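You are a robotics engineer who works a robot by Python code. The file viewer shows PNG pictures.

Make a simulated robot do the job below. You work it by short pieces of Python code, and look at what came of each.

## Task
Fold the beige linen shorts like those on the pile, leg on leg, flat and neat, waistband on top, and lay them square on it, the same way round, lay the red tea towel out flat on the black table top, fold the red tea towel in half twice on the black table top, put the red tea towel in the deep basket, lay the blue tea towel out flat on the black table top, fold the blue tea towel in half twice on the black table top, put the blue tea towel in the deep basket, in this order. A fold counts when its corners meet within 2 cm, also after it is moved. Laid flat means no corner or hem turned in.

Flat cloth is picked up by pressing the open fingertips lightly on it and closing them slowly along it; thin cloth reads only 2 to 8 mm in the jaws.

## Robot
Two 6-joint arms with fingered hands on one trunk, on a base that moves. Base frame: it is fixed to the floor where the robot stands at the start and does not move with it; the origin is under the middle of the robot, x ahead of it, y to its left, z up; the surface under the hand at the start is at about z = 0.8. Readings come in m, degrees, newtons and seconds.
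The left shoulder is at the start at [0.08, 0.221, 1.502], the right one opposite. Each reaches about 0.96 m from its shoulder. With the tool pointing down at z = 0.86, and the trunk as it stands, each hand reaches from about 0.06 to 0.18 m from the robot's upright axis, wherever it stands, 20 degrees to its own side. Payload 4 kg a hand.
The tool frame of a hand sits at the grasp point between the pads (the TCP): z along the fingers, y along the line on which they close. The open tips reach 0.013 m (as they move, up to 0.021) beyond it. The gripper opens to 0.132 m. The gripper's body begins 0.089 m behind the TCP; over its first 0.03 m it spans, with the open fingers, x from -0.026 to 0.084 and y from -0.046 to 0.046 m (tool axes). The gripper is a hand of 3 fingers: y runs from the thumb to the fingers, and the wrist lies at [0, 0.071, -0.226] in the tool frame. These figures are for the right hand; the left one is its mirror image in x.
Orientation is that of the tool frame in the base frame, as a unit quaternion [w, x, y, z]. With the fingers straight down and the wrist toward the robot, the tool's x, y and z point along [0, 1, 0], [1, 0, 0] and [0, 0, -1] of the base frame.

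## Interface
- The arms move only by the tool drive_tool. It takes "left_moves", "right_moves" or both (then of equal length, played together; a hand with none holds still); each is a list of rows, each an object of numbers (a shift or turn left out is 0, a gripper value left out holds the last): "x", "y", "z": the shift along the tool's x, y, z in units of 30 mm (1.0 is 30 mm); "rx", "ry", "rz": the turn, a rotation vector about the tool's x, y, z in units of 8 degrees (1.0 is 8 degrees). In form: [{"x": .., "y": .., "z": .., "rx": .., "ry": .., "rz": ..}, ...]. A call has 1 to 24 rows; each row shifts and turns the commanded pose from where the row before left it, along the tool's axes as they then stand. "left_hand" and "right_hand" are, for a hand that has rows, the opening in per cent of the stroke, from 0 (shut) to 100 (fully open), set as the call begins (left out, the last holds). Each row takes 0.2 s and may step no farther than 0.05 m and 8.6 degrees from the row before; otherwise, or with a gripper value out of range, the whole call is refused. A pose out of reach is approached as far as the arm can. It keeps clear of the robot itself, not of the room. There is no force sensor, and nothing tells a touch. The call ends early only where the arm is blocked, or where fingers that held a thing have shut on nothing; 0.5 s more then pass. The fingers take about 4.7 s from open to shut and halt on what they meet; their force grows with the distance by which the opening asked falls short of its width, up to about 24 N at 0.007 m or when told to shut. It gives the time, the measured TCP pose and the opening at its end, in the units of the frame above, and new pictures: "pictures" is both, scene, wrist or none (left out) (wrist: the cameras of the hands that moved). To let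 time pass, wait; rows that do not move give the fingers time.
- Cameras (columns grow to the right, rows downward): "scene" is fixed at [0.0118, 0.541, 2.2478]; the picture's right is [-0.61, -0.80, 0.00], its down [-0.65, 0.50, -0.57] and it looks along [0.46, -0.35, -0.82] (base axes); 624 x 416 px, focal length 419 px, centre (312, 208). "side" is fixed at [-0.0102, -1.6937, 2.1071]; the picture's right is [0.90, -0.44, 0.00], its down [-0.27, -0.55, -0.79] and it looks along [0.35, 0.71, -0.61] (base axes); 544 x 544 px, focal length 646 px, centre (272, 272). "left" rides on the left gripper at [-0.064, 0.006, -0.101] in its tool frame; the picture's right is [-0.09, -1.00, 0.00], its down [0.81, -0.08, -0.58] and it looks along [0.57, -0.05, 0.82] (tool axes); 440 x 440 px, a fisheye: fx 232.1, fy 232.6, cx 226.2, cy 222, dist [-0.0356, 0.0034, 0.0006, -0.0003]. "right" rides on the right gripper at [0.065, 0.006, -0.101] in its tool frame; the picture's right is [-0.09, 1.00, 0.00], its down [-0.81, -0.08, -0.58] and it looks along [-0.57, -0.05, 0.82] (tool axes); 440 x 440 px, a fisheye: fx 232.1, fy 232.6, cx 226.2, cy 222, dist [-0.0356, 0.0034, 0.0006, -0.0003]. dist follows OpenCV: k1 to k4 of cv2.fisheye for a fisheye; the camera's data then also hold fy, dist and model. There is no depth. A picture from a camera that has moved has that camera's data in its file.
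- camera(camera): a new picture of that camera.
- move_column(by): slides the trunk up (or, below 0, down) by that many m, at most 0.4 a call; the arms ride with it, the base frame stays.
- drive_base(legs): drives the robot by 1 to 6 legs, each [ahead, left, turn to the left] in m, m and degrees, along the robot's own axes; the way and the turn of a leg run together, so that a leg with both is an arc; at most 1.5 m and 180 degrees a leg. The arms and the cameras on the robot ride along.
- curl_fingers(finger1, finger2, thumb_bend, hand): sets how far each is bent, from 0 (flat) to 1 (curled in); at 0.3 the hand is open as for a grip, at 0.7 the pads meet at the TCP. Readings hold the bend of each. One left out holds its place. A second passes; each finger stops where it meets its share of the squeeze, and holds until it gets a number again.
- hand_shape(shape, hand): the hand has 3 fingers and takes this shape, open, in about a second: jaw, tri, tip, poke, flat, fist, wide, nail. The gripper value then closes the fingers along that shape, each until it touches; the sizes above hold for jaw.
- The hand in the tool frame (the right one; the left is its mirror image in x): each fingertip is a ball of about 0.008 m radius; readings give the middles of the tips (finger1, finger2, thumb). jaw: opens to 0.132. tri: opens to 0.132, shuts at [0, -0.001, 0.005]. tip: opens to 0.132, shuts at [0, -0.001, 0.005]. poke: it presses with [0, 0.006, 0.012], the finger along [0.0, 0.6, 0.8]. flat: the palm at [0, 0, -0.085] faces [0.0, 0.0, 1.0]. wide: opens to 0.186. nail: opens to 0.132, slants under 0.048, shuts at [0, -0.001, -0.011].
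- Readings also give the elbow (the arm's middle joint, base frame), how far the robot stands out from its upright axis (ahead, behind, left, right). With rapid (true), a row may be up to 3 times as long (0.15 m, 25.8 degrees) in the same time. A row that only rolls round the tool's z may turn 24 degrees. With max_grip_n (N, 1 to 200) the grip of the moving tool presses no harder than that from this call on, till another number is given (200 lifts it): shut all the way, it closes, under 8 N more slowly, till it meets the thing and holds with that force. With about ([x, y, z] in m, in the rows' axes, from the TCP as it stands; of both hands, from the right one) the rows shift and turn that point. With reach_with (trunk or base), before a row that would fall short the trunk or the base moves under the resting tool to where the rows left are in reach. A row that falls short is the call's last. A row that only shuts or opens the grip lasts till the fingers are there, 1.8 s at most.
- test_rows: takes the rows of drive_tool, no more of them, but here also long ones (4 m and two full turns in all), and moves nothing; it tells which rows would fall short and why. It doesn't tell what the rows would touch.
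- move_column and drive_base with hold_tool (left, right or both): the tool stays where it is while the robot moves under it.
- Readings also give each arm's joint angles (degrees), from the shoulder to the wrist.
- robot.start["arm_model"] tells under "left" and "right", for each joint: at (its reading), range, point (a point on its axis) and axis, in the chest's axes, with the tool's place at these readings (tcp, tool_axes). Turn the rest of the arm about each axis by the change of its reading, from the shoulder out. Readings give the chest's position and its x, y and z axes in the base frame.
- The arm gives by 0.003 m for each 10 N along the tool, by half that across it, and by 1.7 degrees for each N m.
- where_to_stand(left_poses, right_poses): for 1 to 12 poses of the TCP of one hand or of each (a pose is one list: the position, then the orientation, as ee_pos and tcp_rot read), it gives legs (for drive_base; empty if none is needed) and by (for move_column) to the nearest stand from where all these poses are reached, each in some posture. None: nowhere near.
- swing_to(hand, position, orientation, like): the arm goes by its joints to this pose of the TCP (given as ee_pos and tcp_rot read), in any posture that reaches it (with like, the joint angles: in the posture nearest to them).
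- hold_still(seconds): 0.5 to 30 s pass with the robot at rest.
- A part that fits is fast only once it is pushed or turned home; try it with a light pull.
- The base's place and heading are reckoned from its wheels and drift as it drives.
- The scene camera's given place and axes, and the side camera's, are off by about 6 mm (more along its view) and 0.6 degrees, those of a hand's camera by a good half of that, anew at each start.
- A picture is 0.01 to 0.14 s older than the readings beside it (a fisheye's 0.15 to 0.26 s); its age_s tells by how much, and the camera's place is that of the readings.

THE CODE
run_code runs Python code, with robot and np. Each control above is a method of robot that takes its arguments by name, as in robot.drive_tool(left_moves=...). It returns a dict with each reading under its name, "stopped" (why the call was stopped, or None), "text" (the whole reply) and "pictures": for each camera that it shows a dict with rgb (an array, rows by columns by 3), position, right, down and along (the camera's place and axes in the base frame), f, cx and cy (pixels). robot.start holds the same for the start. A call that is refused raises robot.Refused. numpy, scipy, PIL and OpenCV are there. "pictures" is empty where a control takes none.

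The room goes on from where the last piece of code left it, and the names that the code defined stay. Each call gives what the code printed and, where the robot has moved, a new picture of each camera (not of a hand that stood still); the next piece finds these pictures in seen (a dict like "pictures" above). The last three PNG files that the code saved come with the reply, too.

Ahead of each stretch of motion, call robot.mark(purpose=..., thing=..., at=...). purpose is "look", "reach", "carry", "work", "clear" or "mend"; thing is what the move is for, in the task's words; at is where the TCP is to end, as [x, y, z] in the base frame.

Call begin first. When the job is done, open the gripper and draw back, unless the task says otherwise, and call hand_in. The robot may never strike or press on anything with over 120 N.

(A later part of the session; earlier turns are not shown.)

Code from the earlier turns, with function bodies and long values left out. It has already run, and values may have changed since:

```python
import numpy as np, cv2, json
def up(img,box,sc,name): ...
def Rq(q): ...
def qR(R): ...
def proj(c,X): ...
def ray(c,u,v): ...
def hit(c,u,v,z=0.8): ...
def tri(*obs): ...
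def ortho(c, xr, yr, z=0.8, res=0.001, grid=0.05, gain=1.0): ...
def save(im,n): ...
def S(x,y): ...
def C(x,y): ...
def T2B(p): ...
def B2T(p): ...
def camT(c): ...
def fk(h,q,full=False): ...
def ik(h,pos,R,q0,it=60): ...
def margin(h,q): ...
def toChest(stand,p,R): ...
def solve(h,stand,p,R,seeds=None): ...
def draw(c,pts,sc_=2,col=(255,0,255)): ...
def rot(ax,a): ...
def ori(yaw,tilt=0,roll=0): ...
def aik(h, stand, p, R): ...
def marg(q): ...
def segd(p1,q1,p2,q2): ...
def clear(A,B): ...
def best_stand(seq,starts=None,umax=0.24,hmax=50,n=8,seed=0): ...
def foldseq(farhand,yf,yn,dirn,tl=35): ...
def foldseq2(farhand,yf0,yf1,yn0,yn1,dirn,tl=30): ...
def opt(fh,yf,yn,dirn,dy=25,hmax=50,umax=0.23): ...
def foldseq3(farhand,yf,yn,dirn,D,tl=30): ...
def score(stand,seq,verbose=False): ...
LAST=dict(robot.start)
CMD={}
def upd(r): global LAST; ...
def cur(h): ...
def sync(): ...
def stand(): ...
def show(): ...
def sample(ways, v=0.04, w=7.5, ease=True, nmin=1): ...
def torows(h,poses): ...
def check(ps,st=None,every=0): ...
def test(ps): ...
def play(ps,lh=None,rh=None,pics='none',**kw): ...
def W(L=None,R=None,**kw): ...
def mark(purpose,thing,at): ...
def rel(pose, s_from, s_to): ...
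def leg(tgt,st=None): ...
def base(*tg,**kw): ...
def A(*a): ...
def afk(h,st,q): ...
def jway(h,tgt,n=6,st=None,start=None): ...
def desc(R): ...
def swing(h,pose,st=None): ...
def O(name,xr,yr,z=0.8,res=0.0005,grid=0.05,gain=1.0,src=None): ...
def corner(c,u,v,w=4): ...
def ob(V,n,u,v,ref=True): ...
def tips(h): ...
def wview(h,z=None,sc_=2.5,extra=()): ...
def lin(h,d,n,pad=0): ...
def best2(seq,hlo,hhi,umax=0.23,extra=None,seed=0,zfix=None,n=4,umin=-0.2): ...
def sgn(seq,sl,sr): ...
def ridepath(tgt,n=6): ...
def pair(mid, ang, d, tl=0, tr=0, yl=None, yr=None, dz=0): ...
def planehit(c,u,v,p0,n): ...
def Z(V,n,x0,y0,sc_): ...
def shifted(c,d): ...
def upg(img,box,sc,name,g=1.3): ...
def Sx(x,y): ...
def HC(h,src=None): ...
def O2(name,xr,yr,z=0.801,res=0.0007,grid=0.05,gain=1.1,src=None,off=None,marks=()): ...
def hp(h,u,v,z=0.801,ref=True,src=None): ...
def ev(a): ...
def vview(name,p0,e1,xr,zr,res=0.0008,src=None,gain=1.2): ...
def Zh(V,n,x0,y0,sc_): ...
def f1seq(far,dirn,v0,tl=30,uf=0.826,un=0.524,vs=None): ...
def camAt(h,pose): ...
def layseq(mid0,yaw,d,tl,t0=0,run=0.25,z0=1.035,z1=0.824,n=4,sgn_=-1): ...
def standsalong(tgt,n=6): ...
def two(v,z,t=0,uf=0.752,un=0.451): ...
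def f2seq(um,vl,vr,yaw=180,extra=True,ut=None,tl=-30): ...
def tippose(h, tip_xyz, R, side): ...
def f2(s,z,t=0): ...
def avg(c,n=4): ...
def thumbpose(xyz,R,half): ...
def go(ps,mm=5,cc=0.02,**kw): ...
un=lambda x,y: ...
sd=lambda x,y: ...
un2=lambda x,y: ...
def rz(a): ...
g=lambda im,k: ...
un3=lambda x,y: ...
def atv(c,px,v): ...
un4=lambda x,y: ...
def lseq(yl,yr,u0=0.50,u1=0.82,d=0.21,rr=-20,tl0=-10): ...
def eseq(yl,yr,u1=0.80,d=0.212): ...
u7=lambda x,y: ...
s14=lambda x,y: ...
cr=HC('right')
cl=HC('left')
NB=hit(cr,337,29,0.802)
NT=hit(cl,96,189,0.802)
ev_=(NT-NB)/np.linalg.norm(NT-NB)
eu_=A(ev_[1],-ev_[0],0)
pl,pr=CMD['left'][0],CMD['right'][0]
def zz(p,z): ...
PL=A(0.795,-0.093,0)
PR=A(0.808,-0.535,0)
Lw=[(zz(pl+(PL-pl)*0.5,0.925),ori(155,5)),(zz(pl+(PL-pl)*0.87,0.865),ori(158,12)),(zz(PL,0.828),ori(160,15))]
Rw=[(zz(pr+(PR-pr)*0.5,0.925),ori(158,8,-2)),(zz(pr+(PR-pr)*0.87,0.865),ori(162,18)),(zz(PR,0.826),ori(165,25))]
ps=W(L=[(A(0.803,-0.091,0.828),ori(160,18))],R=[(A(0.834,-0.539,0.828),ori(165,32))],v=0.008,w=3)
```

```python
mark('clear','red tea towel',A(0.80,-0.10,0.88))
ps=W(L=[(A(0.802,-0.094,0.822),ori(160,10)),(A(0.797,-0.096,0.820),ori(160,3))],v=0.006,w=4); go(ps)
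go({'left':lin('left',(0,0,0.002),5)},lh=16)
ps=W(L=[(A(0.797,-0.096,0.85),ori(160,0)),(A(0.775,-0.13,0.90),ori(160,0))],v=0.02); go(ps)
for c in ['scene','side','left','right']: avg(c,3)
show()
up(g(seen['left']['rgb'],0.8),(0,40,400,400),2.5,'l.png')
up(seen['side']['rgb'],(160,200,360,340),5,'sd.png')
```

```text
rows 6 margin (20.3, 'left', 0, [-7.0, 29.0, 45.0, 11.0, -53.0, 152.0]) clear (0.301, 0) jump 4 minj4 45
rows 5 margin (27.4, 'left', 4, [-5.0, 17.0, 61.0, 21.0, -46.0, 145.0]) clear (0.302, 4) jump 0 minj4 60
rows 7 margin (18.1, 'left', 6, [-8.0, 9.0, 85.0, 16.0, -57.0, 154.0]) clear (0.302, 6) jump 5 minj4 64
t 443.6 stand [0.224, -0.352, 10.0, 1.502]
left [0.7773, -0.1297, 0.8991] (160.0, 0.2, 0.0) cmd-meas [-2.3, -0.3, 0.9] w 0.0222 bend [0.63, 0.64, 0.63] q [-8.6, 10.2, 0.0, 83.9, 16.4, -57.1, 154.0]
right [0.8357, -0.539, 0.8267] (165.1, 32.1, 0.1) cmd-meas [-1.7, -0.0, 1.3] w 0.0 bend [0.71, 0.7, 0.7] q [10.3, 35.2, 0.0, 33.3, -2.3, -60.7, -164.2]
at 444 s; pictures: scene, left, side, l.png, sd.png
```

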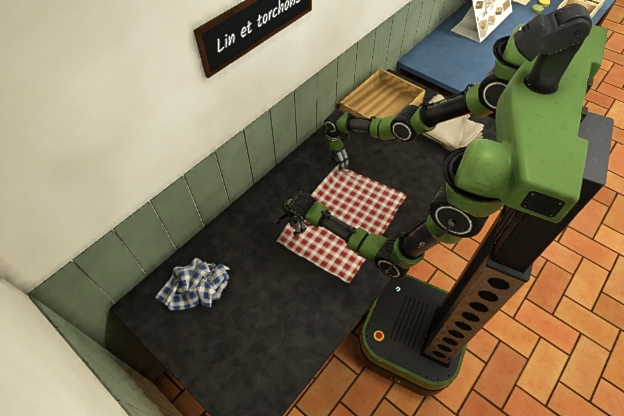

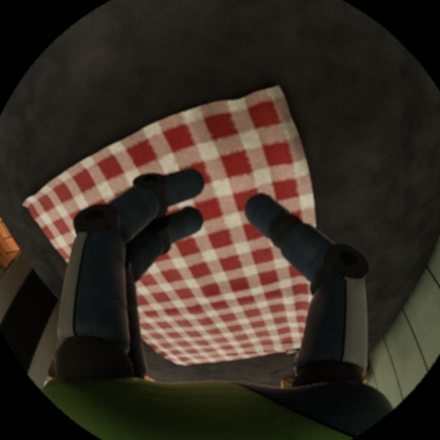

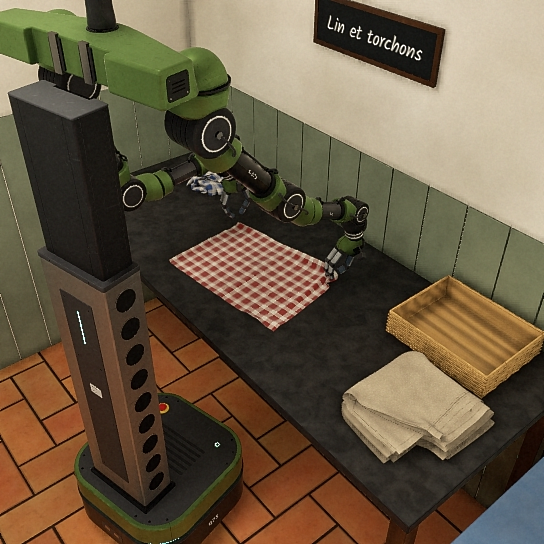

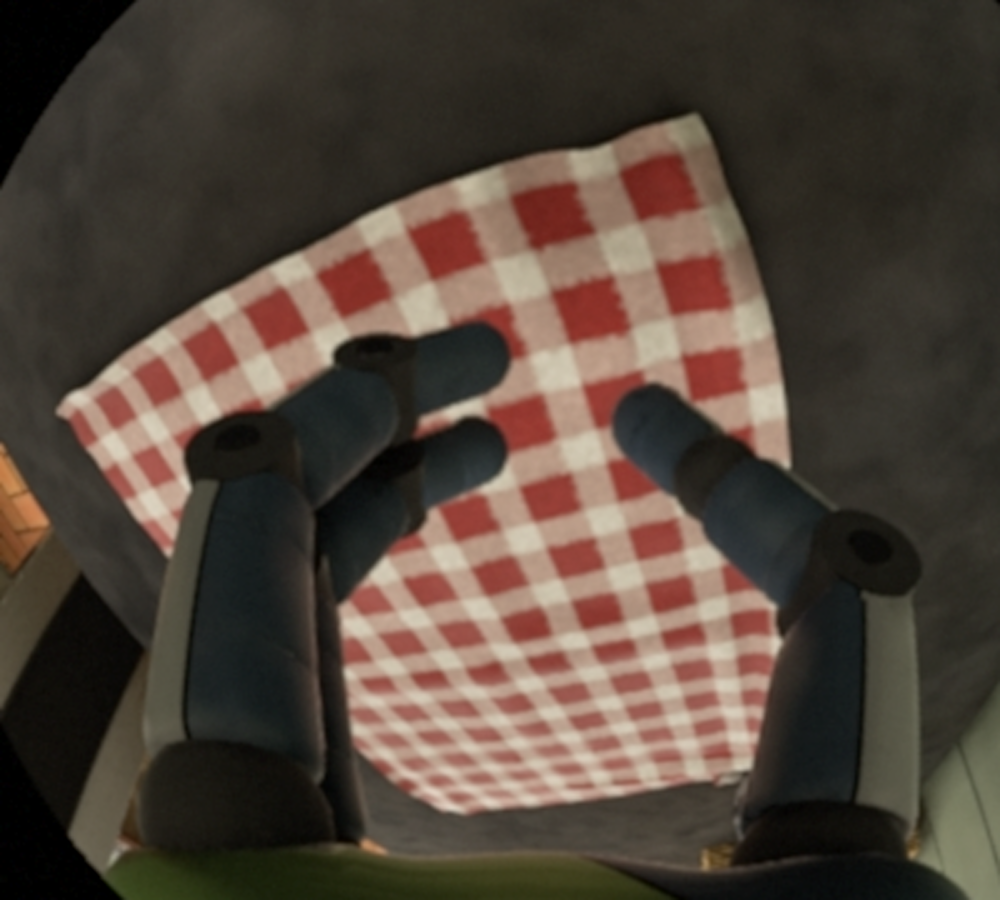

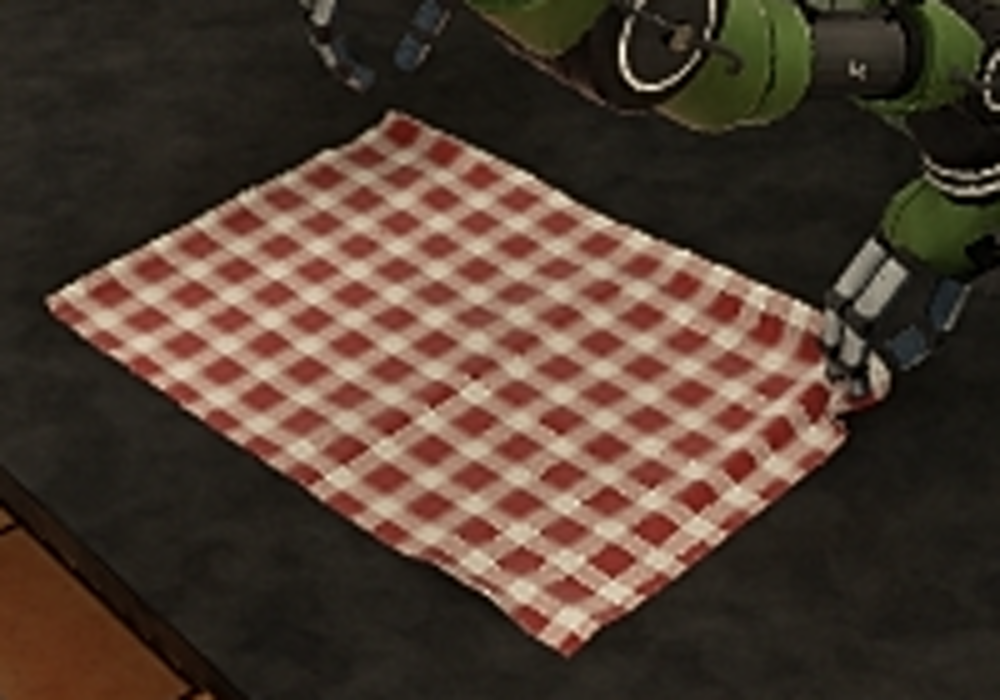

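```python
save(np.hstack([O2('right',(0.45,0.90),(-0.62,-0.30),res=0.0006),O2('left',(0.45,0.90),(-0.62,-0.30),res=0.0006)]),'o.png')
st=stand()
for u in (0.62,0.66,0.70):
  for yaw,t,r in [(150,0,25),(150,0,35),(120,-25,15),(110,-35,0),(130,-30,20)]:
    print(u,yaw,t,r,end=' '); score(st,[((A(u,-0.535,0.816),ori(yaw,t,r)),CMD['right'])],True)
```

```text
0.62 150 0 25 {'left': [-51.0, 14.0, 60.0, 22.0, -31.0, -174.0], 'right': [10.0, 34.0, 35.0, -2.0, -61.0, -164.0]} clr 0.093
0.62 150 0 35 {'left': [-47.0, 15.0, 55.0, 45.0, -31.0, 168.0], 'right': [10.0, 34.0, 35.0, -2.0, -61.0, -164.0]} clr 0.120
0.62 120 -25 15 {'left': [-48.0, 10.0, 59.0, 78.0, -32.0, 103.0], 'right': [10.0, 34.0, 35.0, -2.0, -61.0, -164.0]} clr 0.133
0.62 110 -35 0 {'left': [-50.0, 6.0, 60.0, 102.0, -30.0, 68.0], 'right': [10.0, 34.0, 35.0, -2.0, -61.0, -164.0]} clr 0.144
0.62 130 -30 20 {'left': [-48.0, 7.0, 59.0, 97.0, -27.0, 90.0], 'right': [10.0, 34.0, 35.0, -2.0, -61.0, -164.0]} clr 0.144
0.66 150 0 25 {'left': [-48.0, 21.0, 50.0, 28.0, -30.0, 178.0], 'right': [10.0, 34.0, 35.0, -2.0, -61.0, -164.0]} clr 0.079
0.66 150 0 35 {'left': [-44.0, 22.0, 44.0, 52.0, -30.0, 159.0], 'right': [10.0, 34.0, 35.0, -2.0, -61.0, -164.0]} clr 0.091
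0.66 120 -25 15 {'left': [-44.0, 16.0, 50.0, 82.0, -35.0, 97.0], 'right': [10.0, 34.0, 35.0, -2.0, -61.0, -164.0]} clr 0.104
0.66 110 -35 0 {'left': [-46.0, 12.0, 52.0, 102.0, -34.0, 65.0], 'right': [10.0, 34.0, 35.0, -2.0, -61.0, -164.0]} clr 0.104
0.66 130 -30 20 {'left': [-44.0, 14.0, 50.0, 99.0, -30.0, 87.0], 'right': [10.0, 34.0, 35.0, -2.0, -61.0, -164.0]} clr 0.104
0.7 150 0 25 {'left': [-45.0, 29.0, 36.0, 36.0, -27.0, 167.0], 'right': [10.0, 34.0, 35.0, -2.0, -61.0, -164.0]} clr 0.058
0.7 150 0 35 {'left': [-41.0, 34.0, 24.0, 66.0, -28.0, 142.0], 'right': [10.0, 34.0, 35.0, -2.0, -61.0, -164.0]} clr 0.054
0.7 120 -25 15 {'left': [-42.0, 25.0, 37.0, 88.0, -37.0, 88.0], 'right': [10.0, 34.0, 35.0, -2.0, -61.0, -164.0]} clr 0.064
0.7 110 -35 0 {'left': [-43.0, 19.0, 41.0, 105.0, -37.0, 61.0], 'right': [10.0, 34.0, 35.0, -2.0, -61.0, -164.0]} clr 0.065
0.7 130 -30 20 {'left': [-42.0, 22.0, 38.0, 104.0, -34.0, 80.0], 'right': [10.0, 34.0, 35.0, -2.0, -61.0, -164.0]} clr 0.064
at 444 s; pictures: o.png
```

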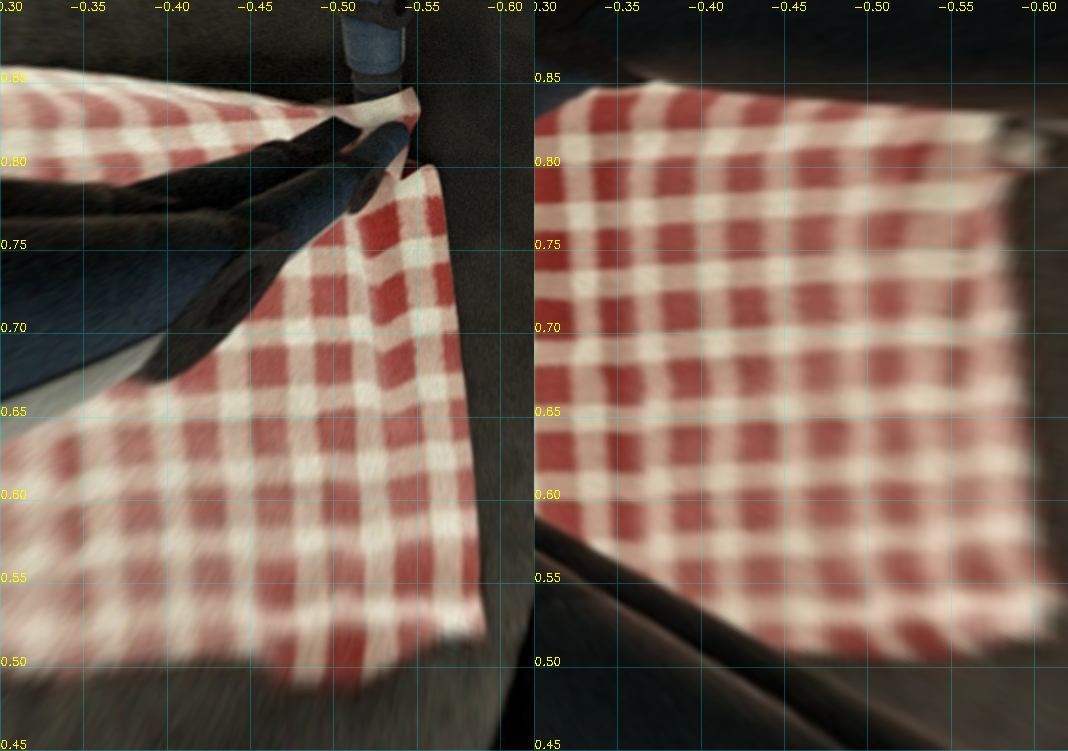

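```python
Ra=ori(115,-28,0)
def fingpose(h,xyz,R):
    f=np.array(LAST[h+'_fingertips'][:2]).mean(0); return (A(*xyz)-R@f,R)
pa=fingpose('left',(0.655,-0.555,0.8078),Ra); print(pa[0])
ps=W(L=[(A(0.70,-0.38,0.90),ori(135,-15)),(pa[0]+A(0,0.01,0.035),Ra),pa],v=0.028,w=6)
mark('mend','red tea towel',pa[0])
go(ps); show()
ps=W(R=[(A(0.848,-0.553,0.826),ori(165,25))],v=0.005,w=2); go(ps)
for c in ['side','left','right']: avg(c,2)
show(); print(LAST['right_fingertips'])
up(g(seen['right']['rgb'],0.8),(140,40,440,400),3,'r.png')
```

```text
[ 0.66084518 -0.56777164  0.82036459]
rows 20 margin (17.6, 'left', 4, [-21.0, 2.0, 92.0, 19.0, -51.0, 154.0]) clear (0.071, 14) jump 19 minj4 53
t 448.1 stand [0.224, -0.352, 10.0, 1.502]
left [0.6639, -0.5681, 0.8206] (115.2, -27.8, 0.2) cmd-meas [-3.0, 0.3, -0.2] w 0.0221 bend [0.64, 0.64, 0.63] q [-52.2, 16.4, 0.0, 51.2, 86.5, -21.2, 84.9]
right [0.8351, -0.5392, 0.8268] (165.1, 32.1, 0.1) cmd-meas [-1.1, 0.2, 1.2] w 0.0 bend [0.71, 0.7, 0.7] q [10.3, 35.3, 0.0, 33.1, -2.3, -60.6, -164.1]
rows 6 margin (8.0, 'right', 0, [10.0, 33.0, 36.0, -2.0, -61.0, -164.0]) clear (0.099, 5) jump 2 minj4 36
t 449.8 stand [0.224, -0.352, 10.0, 1.502]
left [0.6645, -0.5688, 0.8216] (115.2, -27.9, 0.2) cmd-meas [-3.7, 1.0, -1.2] w 0.02 bend [0.64, 0.64, 0.63] q [-52.1, 16.5, 0.0, 51.2, 86.2, -21.2, 85.2]
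right [0.8496, -0.5534, 0.8255] (165.1, 25.1, 0.1) cmd-meas [-1.6, 0.4, 0.5] w 0.0 bend [0.71, 0.7, 0.7] q [11.0, 30.6, 0.0, 42.1, -4.3, -58.2, -164.1]
[[0.0125, 0.0042, 0.0053], [-0.0121, 0.0064, 0.0064], [-0.0006, -0.0054, 0.0048]]
at 450 s; pictures: scene, right, left, side, r.png
```

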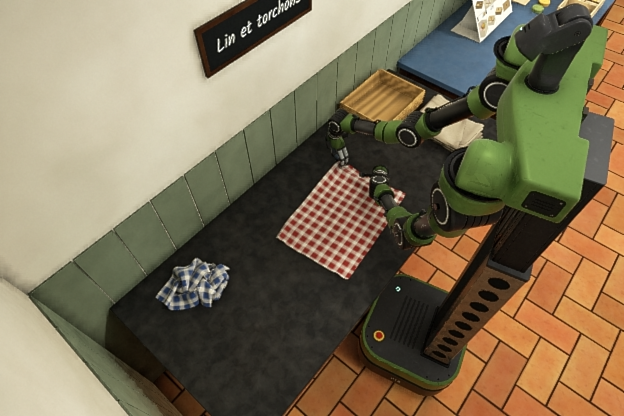

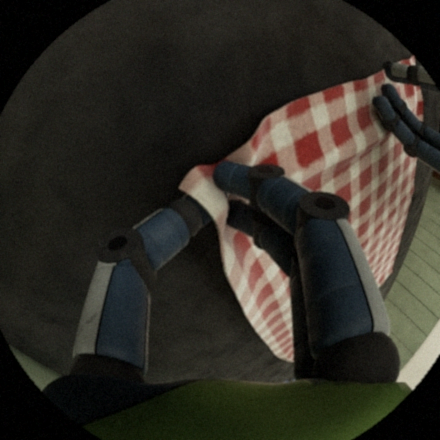

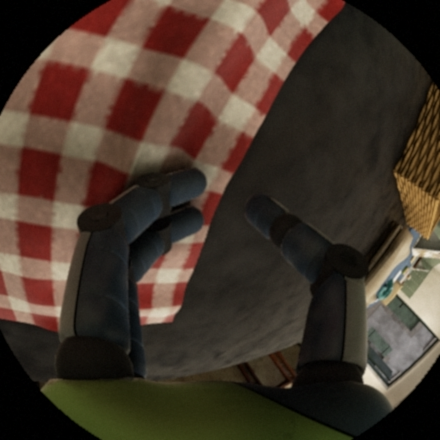

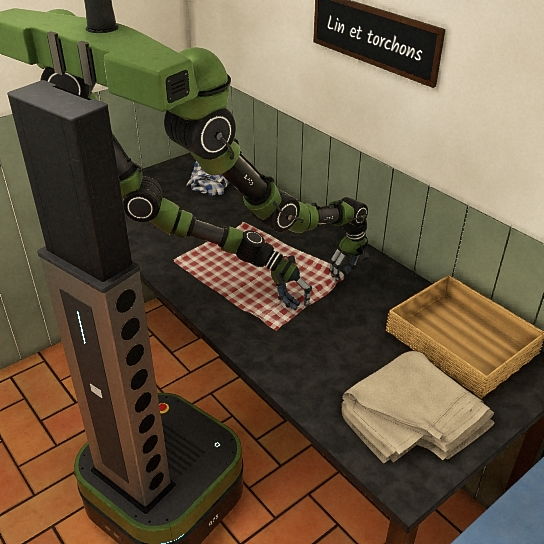

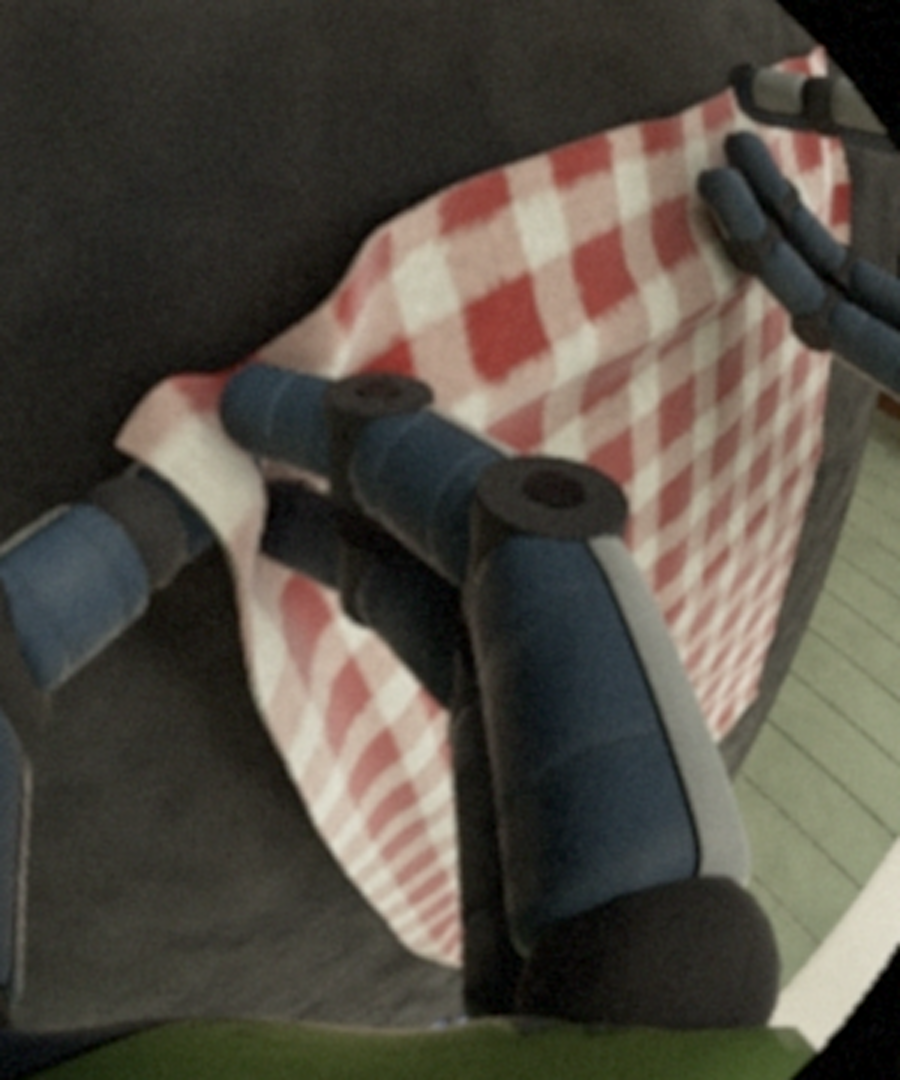

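```python
go(W(R=[(A(0.853,-0.554,0.823),ori(165,24))],v=0.003,w=2))
upd(robot.hold_still(seconds=3))
avg('right',2); up(g(seen['right']['rgb'],0.8),(140,40,440,400),2,'r0.png')
mark('clear','red tea towel',A(0.87,-0.57,0.87))
go({'right':lin('right',(0,0,0.002),5)},rh=14)
avg('right',2); up(g(seen['right']['rgb'],0.8),(140,40,440,400),2,'r1.png')
ps=W(R=[(A(0.866,-0.566,0.826),ori(165,15)),(A(0.868,-0.572,0.85),ori(163,8)),(A(0.85,-0.57,0.885),ori(160,0))],v=0.012,w=4); go(ps)
for c in ['side','left','right']: avg(c,3)
show()
up(g(seen['right']['rgb'],0.8),(140,40,440,400),3,'r.png')
```

```text
rows 4 margin (8.1, 'right', 0, [11.0, 29.0, 43.0, -4.0, -58.0, -164.0]) clear (0.1, 1) jump 1 minj4 42
rows 5 margin (8.3, 'right', 4, [11.0, 30.0, 43.0, -5.0, -57.0, -164.0]) clear (0.1, 0) jump 0 minj4 42
rows 10 margin (8.4, 'right', 0, [11.0, 29.0, 45.0, -5.0, -57.0, -164.0]) clear (0.07, 9) jump 6 minj4 45
t 458.4 stand [0.224, -0.352, 10.0, 1.502]
left [0.6648, -0.5688, 0.8212] (115.2, -27.9, 0.2) cmd-meas [-4.0, 1.1, -0.8] w 0.0226 bend [0.64, 0.64, 0.63] q [-52.1, 16.6, 0.0, 51.0, 86.5, -21.3, 84.9]
right [0.8521, -0.5707, 0.8845] (160.1, 0.2, -0.2) cmd-meas [-2.1, 0.7, 0.5] w 0.0194 bend [0.64, 0.64, 0.64] q [9.4, 9.9, 0.0, 81.8, -16.0, -54.7, -154.3]
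at 458 s; pictures: scene, right, side, r0.png, r1.png, r.png
```

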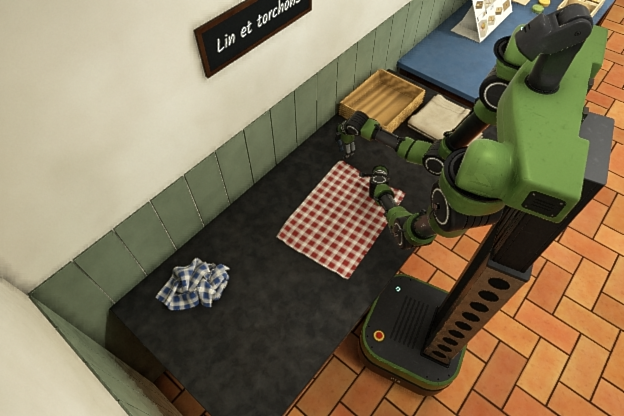

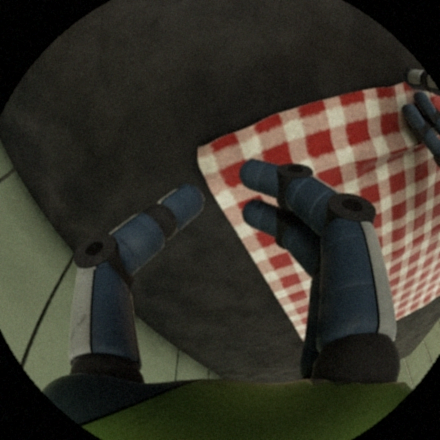

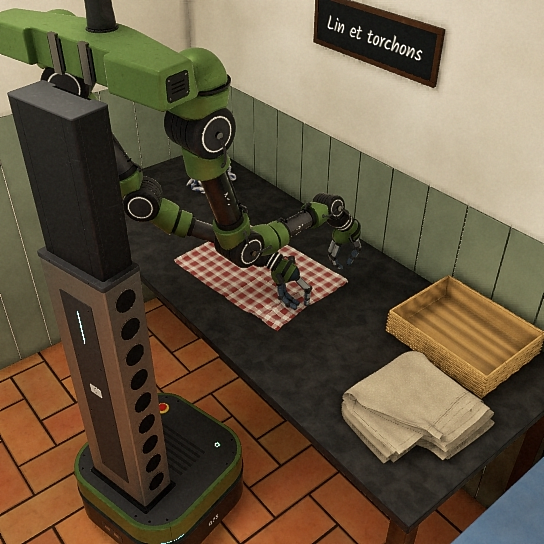

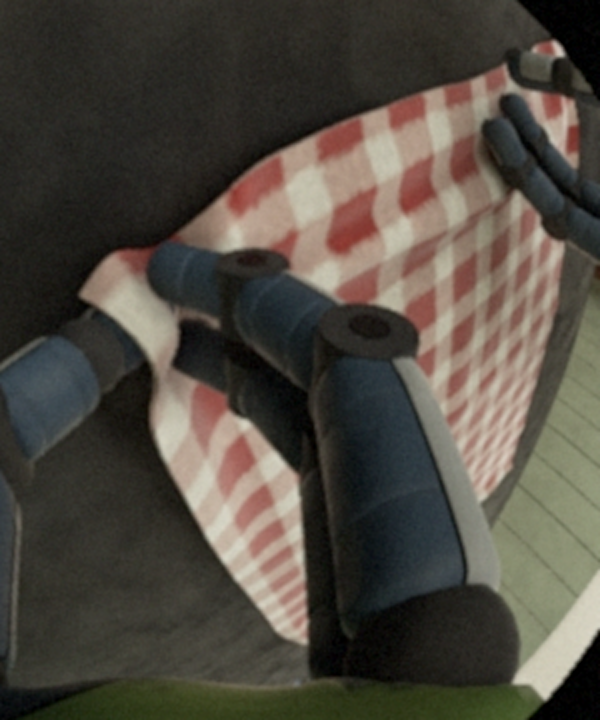

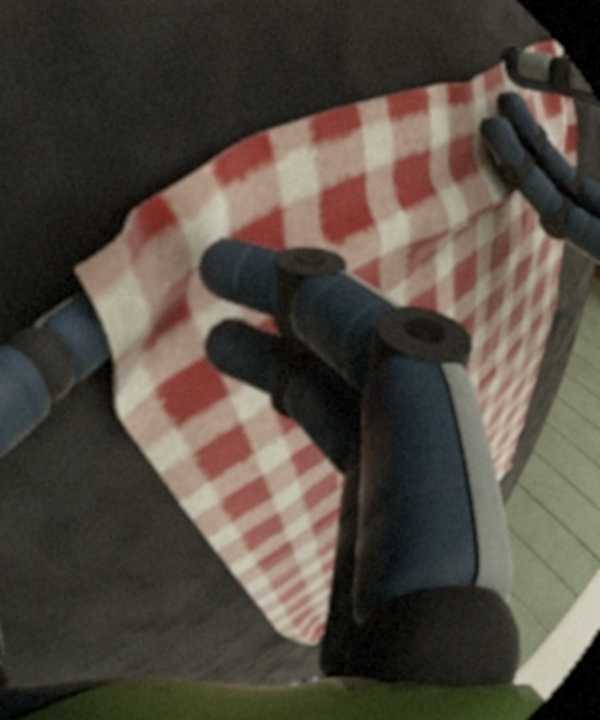

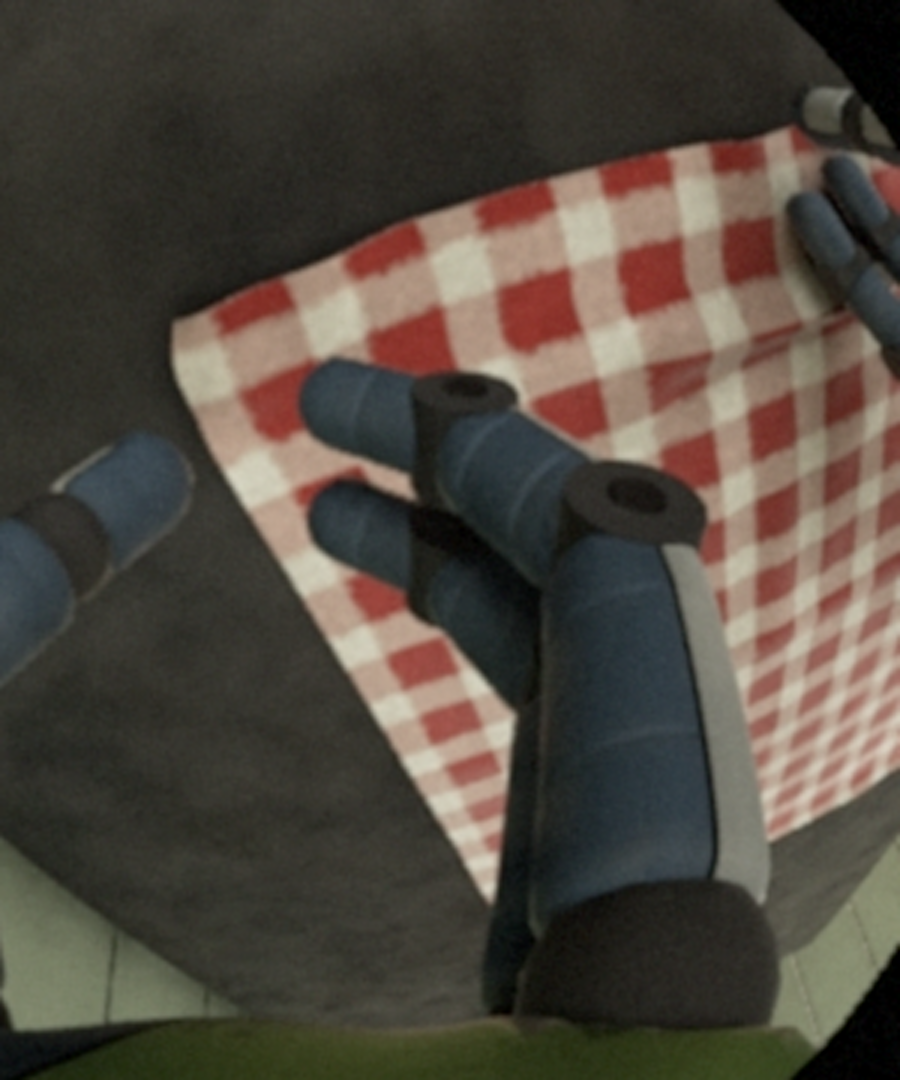

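```python
p0,R0=CMD['left']
go({'left':lin('left',(0,-0.009,0),4)})
ps=W(L=[(p0+A(0,-0.009,0.03),R0),(A(0.70,-0.42,0.93),ori(110,-10)),(A(0.72,-0.30,0.97),ori(105,0))],R=[(A(0.82,-0.58,0.91),ori(150,0)),(A(0.68,-0.62,0.95),ori(125,0)),(A(0.56,-0.62,0.97),ori(105,0))],v=0.028,w=6)
mark('clear','red tea towel',A(0.72,-0.30,0.97))
check(ps,every=3)
```

```text
rows 4 margin (36.8, 'left', 3, [-53.0, 16.0, 51.0, 88.0, -20.0, 84.0]) clear (0.067, 3) jump 0 minj4 51
0 {'left': [-53.0, 16.0, 52.0, 85.0, -20.0, 87.0], 'right': [9.0, 8.0, 84.0, -18.0, -57.0, -150.0]} 0.065
3 {'left': [-50.0, 12.0, 69.0, 49.0, -31.0, 123.0], 'right': [9.0, 1.0, 99.0, -26.0, -69.0, -138.0]} 0.036
6 {'left': [-42.0, 9.0, 81.0, 40.0, -48.0, 128.0], 'right': [11.0, -7.0, 109.0, -29.0, -75.0, -133.0]} 0.059
9 {'left': [-35.0, 9.0, 89.0, 36.0, -65.0, 128.0], 'right': [11.0, -15.0, 119.0, -33.0, -81.0, -125.0]} 0.106
12 {'left': [-27.0, 10.0, 93.0, 35.0, -79.0, 124.0], 'right': [10.0, -25.0, 129.0, -37.0, -89.0, -114.0]} 0.178
14 {'left': [-24.0, 11.0, 94.0, 34.0, -84.0, 122.0], 'right': [9.0, -28.0, 132.0, -38.0, -91.0, -109.0]} 0.208
rows 15 margin (15.5, 'right', 14, [9.0, -28.0, 132.0, -38.0, -91.0, -109.0]) clear (0.036, 3) jump 16 minj4 52
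at 460 s; pictures: scene, left, side
```

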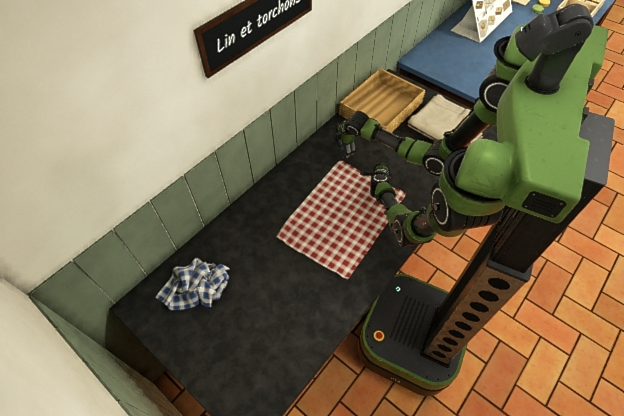

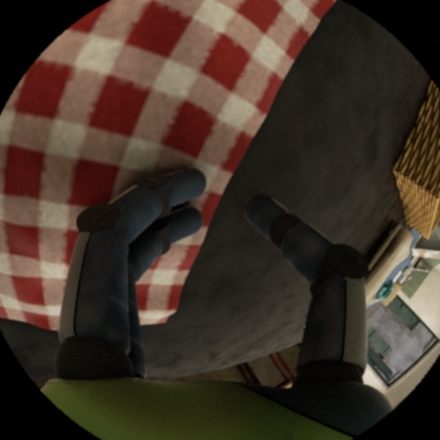

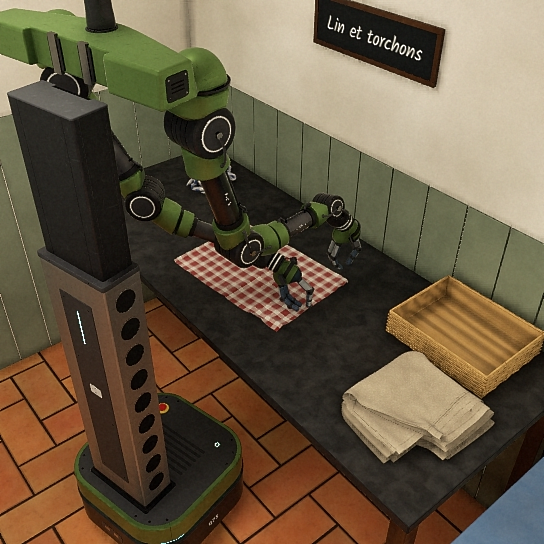

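```python
st=stand(); F1=(0.213,-0.095,-47,1.502)
Lr=rel((A(0.835,-0.335,0.93),ori(90)),F1,st); Rr=rel((A(0.535,-0.335,0.93),ori(90)),F1,st); print(Lr[0],Rr[0])
p0,R0=CMD['left']
ps=W(L=[(p0+A(0,0.003,0.035),R0),(A(0.70,-0.33,0.92),ori(128,-12)),(A(0.745,-0.08,0.93),ori(142,0)),Lr],R=[(A(0.85,-0.57,0.89),ori(160,0)),(A(0.80,-0.54,0.92),ori(155,0)),(A(0.67,-0.35,0.93),ori(150,0)),Rr],v=0.035,w=6)
check(ps,every=3)
mark('clear','red tea towel',Lr[0])
go(ps,lh=16,rh=16)
for c in ['scene','side','left','right']: avg(c,4)
up(seen['side']['rgb'],(160,200,360,340),5,'sd.png')
save(np.hstack([O2('side',(0.45,0.92),(-0.65,-0.03),res=0.0009),O2('right',(0.45,0.92),(-0.65,-0.03),res=0.0009)]),'o.png')
```

```text
[0.7638399  0.03935335 0.93      ] [ 0.60044819 -0.21224782  0.93      ]
0 {'left': [-53.0, 14.0, 57.0, 77.0, -21.0, 95.0], 'right': [9.0, 9.0, 83.0, -16.0, -55.0, -154.0]} 0.052
3 {'left': [-47.0, 6.0, 80.0, 38.0, -33.0, 136.0], 'right': [8.0, 7.0, 88.0, -18.0, -59.0, -151.0]} 0.031
6 {'left': [-36.0, 1.0, 92.0, 34.0, -46.0, 138.0], 'right': [6.0, 4.0, 93.0, -20.0, -63.0, -148.0]} 0.074
9 {'left': [-24.0, -1.0, 97.0, 33.0, -57.0, 136.0], 'right': [2.0, 0.0, 99.0, -23.0, -67.0, -143.0]} 0.127
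12 {'left': [-11.0, 1.0, 97.0, 33.0, -66.0, 132.0], 'right': [-11.0, -4.0, 105.0, -30.0, -74.0, -130.0]} 0.149
15 {'left': [-1.0, 6.0, 93.0, 31.0, -72.0, 129.0], 'right': [-28.0, -5.0, 106.0, -36.0, -85.0, -114.0]} 0.15
18 {'left': [9.0, 11.0, 87.0, 33.0, -75.0, 123.0], 'right': [-44.0, 0.0, 100.0, -40.0, -95.0, -100.0]} 0.096
21 {'left': [14.0, 15.0, 82.0, 34.0, -75.0, 120.0], 'right': [-53.0, 7.0, 92.0, -40.0, -101.0, -92.0]} 0.042
rows 22 margin (14.3, 'right', 21, [-53.0, 7.0, 92.0, -40.0, -101.0, -92.0]) clear (0.027, 2) jump 24 minj4 57
rows 22 margin (14.3, 'right', 21, [-53.0, 7.0, 92.0, -40.0, -101.0, -92.0]) clear (0.027, 2) jump 24 minj4 57
at 466 s; pictures: scene, right, left, side, sd.png, o.png
```

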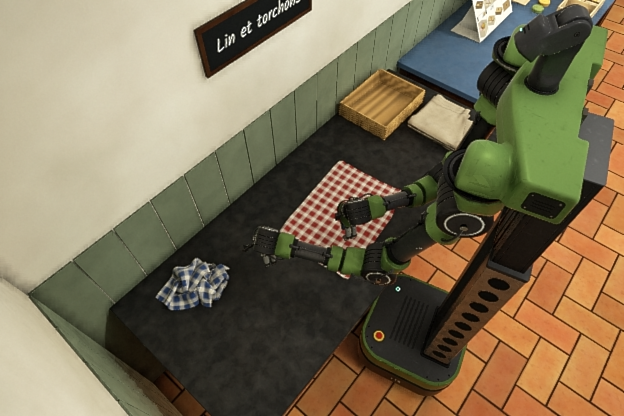

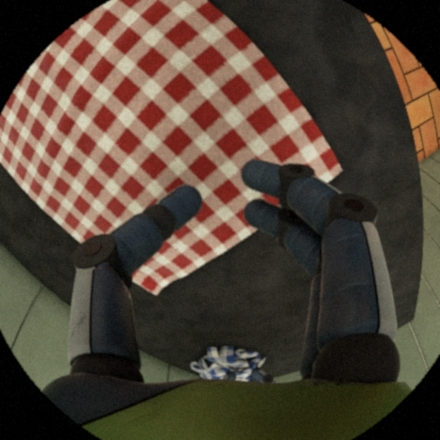

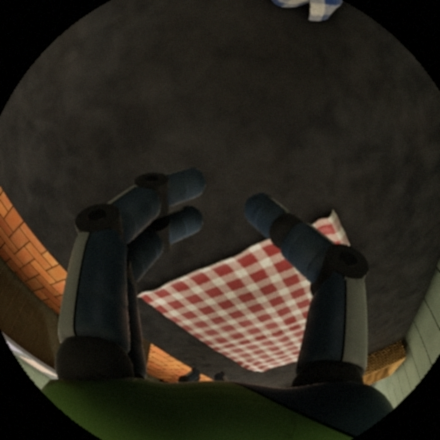

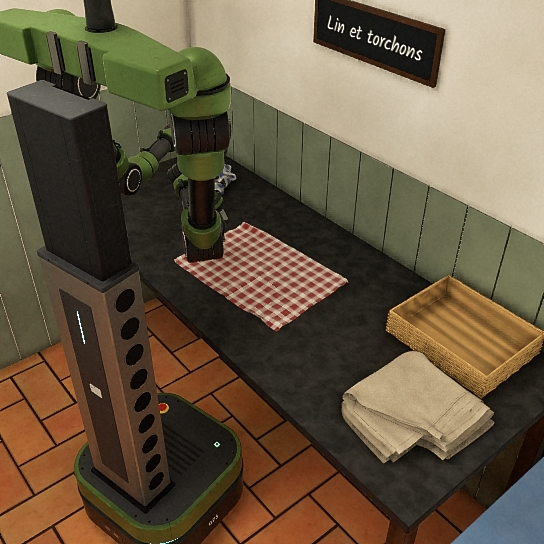

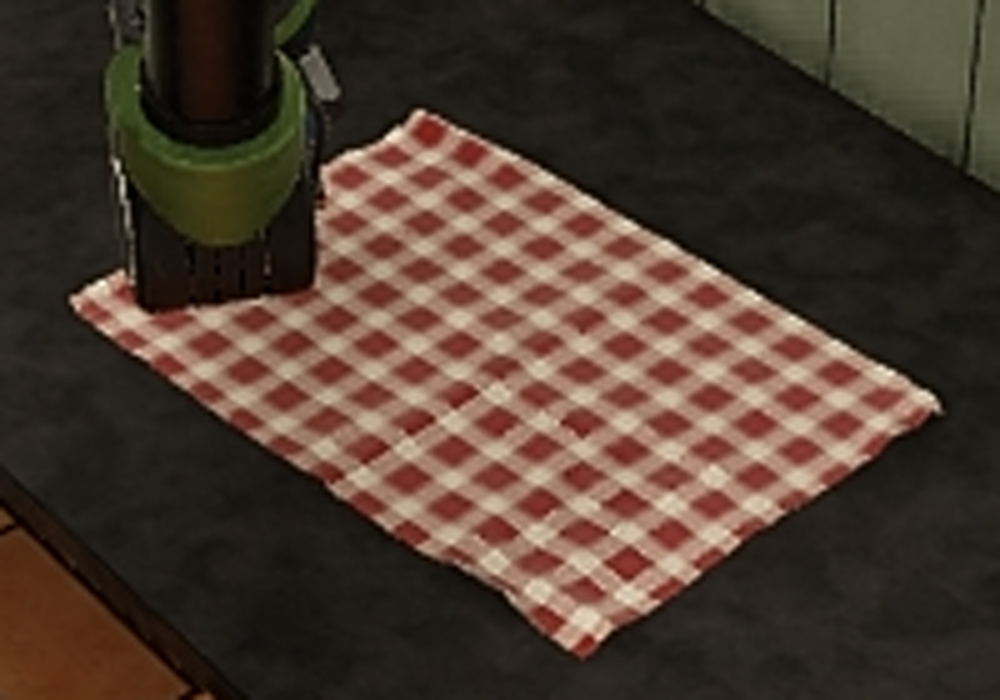

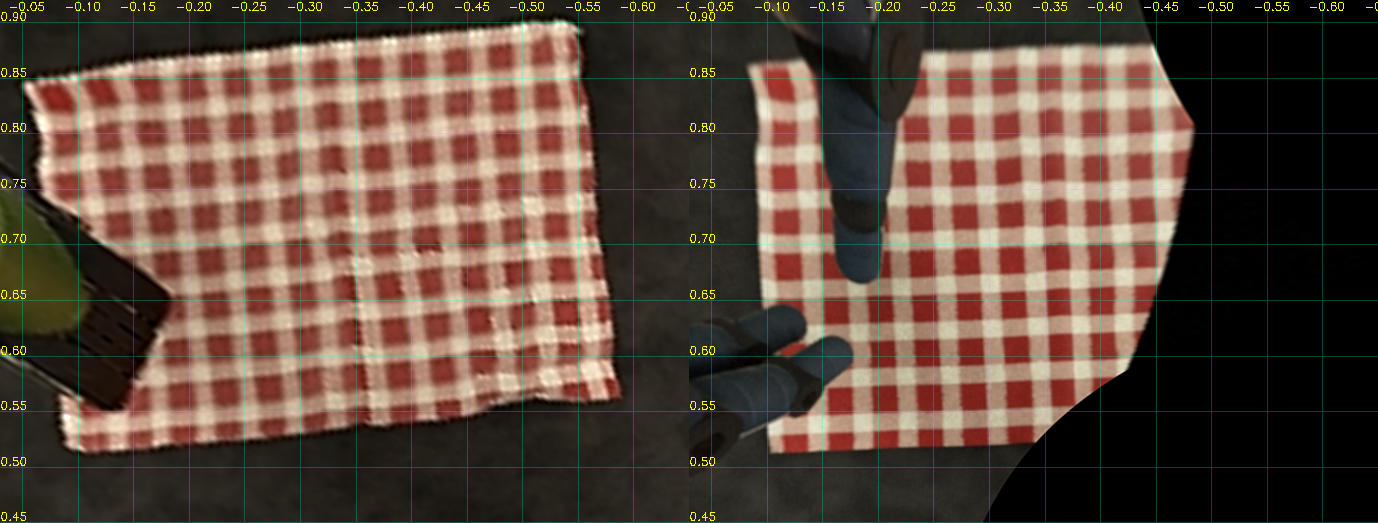

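```python
def f1s(v0=-0.345,uf=0.85,un=0.545,du=-0.08,vt=-0.28,te=16,yaw=91.5):
    P_=lambda v,z,t,d:((A(uf+d,v,z),ori(yaw,t)),(A(un+d,v,z),ori(yaw,t)))
    return [P_(v0,0.813,0,0),P_(vt,1.06,-10,du),P_(vt-0.14,0.96,5,du),P_(vt-0.25,0.826,te,du)]
for vt in (-0.28,-0.20,-0.12):
  for te in (16,28):
    sq=f1s(vt=vt,te=te); s_,m=best2(sq,-90,-30,umax=0.238,n=3,extra=sgn(sq,1,-1)); print(vt,te,s_,m); score(s_,sq,True)
```

```text
-0.28 16 (0.238, 0.017, -77.1, 1.439) 7.4
{'left': [42.0, 12.0, 77.0, 34.0, -67.0, 119.0], 'right': [-59.0, 24.0, 59.0, -39.0, -72.0, -101.0]} clr 0.056
{'left': [49.0, 3.0, 130.0, 42.0, -99.0, 139.0], 'right': [-69.0, 15.0, 114.0, -52.0, -108.0, -126.0]} clr 0.019
{'left': [27.0, 15.0, 99.0, 21.0, -85.0, 145.0], 'right': [-46.0, 19.0, 92.0, -29.0, -91.0, -129.0]} clr 0.122
{'left': [17.0, 38.0, 39.0, 13.0, -57.0, 146.0], 'right': [-33.0, 38.0, 39.0, -19.0, -62.0, -129.0]} clr 0.148
-0.28 28 (0.237, 0.007, -77.9, 1.391) 2.4
{'left': [45.0, 10.0, 87.0, 33.0, -75.0, 122.0], 'right': [-61.0, 23.0, 69.0, -38.0, -80.0, -106.0]} clr 0.047
{'left': [52.0, 7.0, 134.0, 45.0, -107.0, 145.0], 'right': [-71.0, 19.0, 116.0, -55.0, -113.0, -131.0]} clr 0.006
{'left': [29.0, 16.0, 105.0, 21.0, -93.0, 147.0], 'right': [-47.0, 22.0, 97.0, -29.0, -98.0, -131.0]} clr 0.126
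{'left': [17.0, 45.0, 35.0, 6.0, -69.0, 151.0], 'right': [-31.0, 45.0, 35.0, -8.0, -71.0, -136.0]} clr 0.150
-0.2 16 (0.238, 0.106, -77.3, 1.428) 7.2
{'left': [34.0, 21.0, 66.0, 32.0, -61.0, 125.0], 'right': [-51.0, 31.0, 49.0, -38.0, -65.0, -106.0]} clr 0.090
{'left': [48.0, 4.0, 130.0, 42.0, -100.0, 141.0], 'right': [-68.0, 16.0, 114.0, -52.0, -108.0, -128.0]} clr 0.025
{'left': [27.0, 16.0, 99.0, 20.0, -86.0, 146.0], 'right': [-45.0, 21.0, 92.0, -28.0, -91.0, -130.0]} clr 0.124
{'left': [17.0, 40.0, 39.0, 13.0, -58.0, 147.0], 'right': [-32.0, 39.0, 39.0, -18.0, -62.0, -130.0]} clr 0.148
-0.2 28 (0.238, 0.087, -77.9, 1.392) 2.5
{'left': [37.0, 18.0, 76.0, 30.0, -68.0, 128.0], 'right': [-53.0, 28.0, 60.0, -37.0, -72.0, -110.0]} clr 0.080
{'left': [52.0, 7.0, 134.0, 45.0, -107.0, 145.0], 'right': [-71.0, 19.0, 116.0, -55.0, -113.0, -131.0]} clr 0.006
{'left': [29.0, 16.0, 105.0, 21.0, -93.0, 147.0], 'right': [-47.0, 21.0, 97.0, -29.0, -97.0, -131.0]} clr 0.126
{'left': [17.0, 45.0, 35.0, 6.0, -69.0, 151.0], 'right': [-31.0, 45.0, 35.0, -8.0, -71.0, -136.0]} clr 0.151
-0.12 16 (0.238, 0.164, -75.5, 1.433) 5.1
{'left': [28.0, 31.0, 49.0, 32.0, -52.0, 126.0], 'right': [-44.0, 38.0, 37.0, -39.0, -58.0, -106.0]} clr 0.113
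{'left': [48.0, 3.0, 131.0, 43.0, -100.0, 140.0], 'right': [-70.0, 14.0, 115.0, -54.0, -110.0, -125.0]} clr 0.013
{'left': [26.0, 14.0, 100.0, 21.0, -87.0, 145.0], 'right': [-46.0, 18.0, 95.0, -29.0, -93.0, -128.0]} clr 0.121
{'left': [16.0, 36.0, 44.0, 13.0, -60.0, 147.0], 'right': [-32.0, 34.0, 49.0, -18.0, -66.0, -130.0]} clr 0.146
-0.12 28 (0.238, 0.172, -78.0, 1.385) 2.3
{'left': [30.0, 29.0, 61.0, 29.0, -61.0, 131.0], 'right': [-46.0, 38.0, 46.0, -36.0, -64.0, -113.0]} clr 0.106
{'left': [51.0, 8.0, 134.0, 45.0, -107.0, 146.0], 'right': [-70.0, 20.0, 117.0, -55.0, -113.0, -133.0]} clr 0.010
{'left': [29.0, 17.0, 105.0, 21.0, -94.0, 148.0], 'right': [-47.0, 22.0, 97.0, -29.0, -98.0, -132.0]} clr 0.128
{'left': [17.0, 46.0, 34.0, 6.0, -70.0, 151.0], 'right': [-31.0, 46.0, 35.0, -8.0, -72.0, -137.0]} clr 0.151
at 466 s; pictures: none, as the robot has not moved
```

```python
ridepath((0.245,0.07,-76),6)
mark('reach','red tea towel',A(0.85,-0.345,0.87))
r=base((0.245,0.07,-76)); print(r.get('stopped'))
upd(robot.move_column(by=-0.05)); sync(); show()
for c in ['scene','side','left','right']: avg(c,3)
save(np.hstack([O2('left',(0.45,0.92),(-0.65,-0.03),res=0.0009),O2('right',(0.45,0.92),(-0.65,-0.03),res=0.0009)]),'o.png')
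```

```text
[0.22, -0.35, 10.0, 1.5] [[0.764, 0.039, 0.93], [0.6, -0.212, 0.93]]
[0.18, -0.29, -4.33, 1.5] [[0.802, -0.042, 0.93], [0.581, -0.245, 0.93]]
[0.16, -0.21, -18.67, 1.5] [[0.819, -0.13, 0.93], [0.554, -0.272, 0.93]]
[0.15, -0.14, -33.0, 1.5] [[0.813, -0.219, 0.93], [0.522, -0.292, 0.93]]
[0.16, -0.06, -47.33, 1.5] [[0.785, -0.304, 0.93], [0.485, -0.302, 0.93]]
[0.2, 0.01, -61.67, 1.5] [[0.738, -0.38, 0.93], [0.447, -0.304, 0.93]]
[0.25, 0.07, -76.0, 1.5] [[0.673, -0.441, 0.93], [0.41, -0.296, 0.93]]
legs [[-0.2331, 0.4018, -86.0]] -> [0.237, 0.071, -74.1, 1.502]
None
t 471.0 stand [0.237, 0.071, -74.1, 1.452]
left [0.6795, -0.4344, 0.8796] (62.5, -0.1, 0.2) cmd-meas [0.0, 0.0, 0.0] w 0.0211 bend [0.64, 0.63, 0.63] q [13.6, 16.3, 0.0, 80.7, 34.0, -75.2, 120.6]
right [0.4126, -0.296, 0.8809] (62.6, -0.1, 0.1) cmd-meas [0.0, 0.0, 0.0] w 0.021 bend [0.64, 0.64, 0.63] q [-51.7, 7.3, 0.0, 92.7, -40.8, -100.8, -92.7]
at 471 s; pictures: scene, right, left, side, o.png
```

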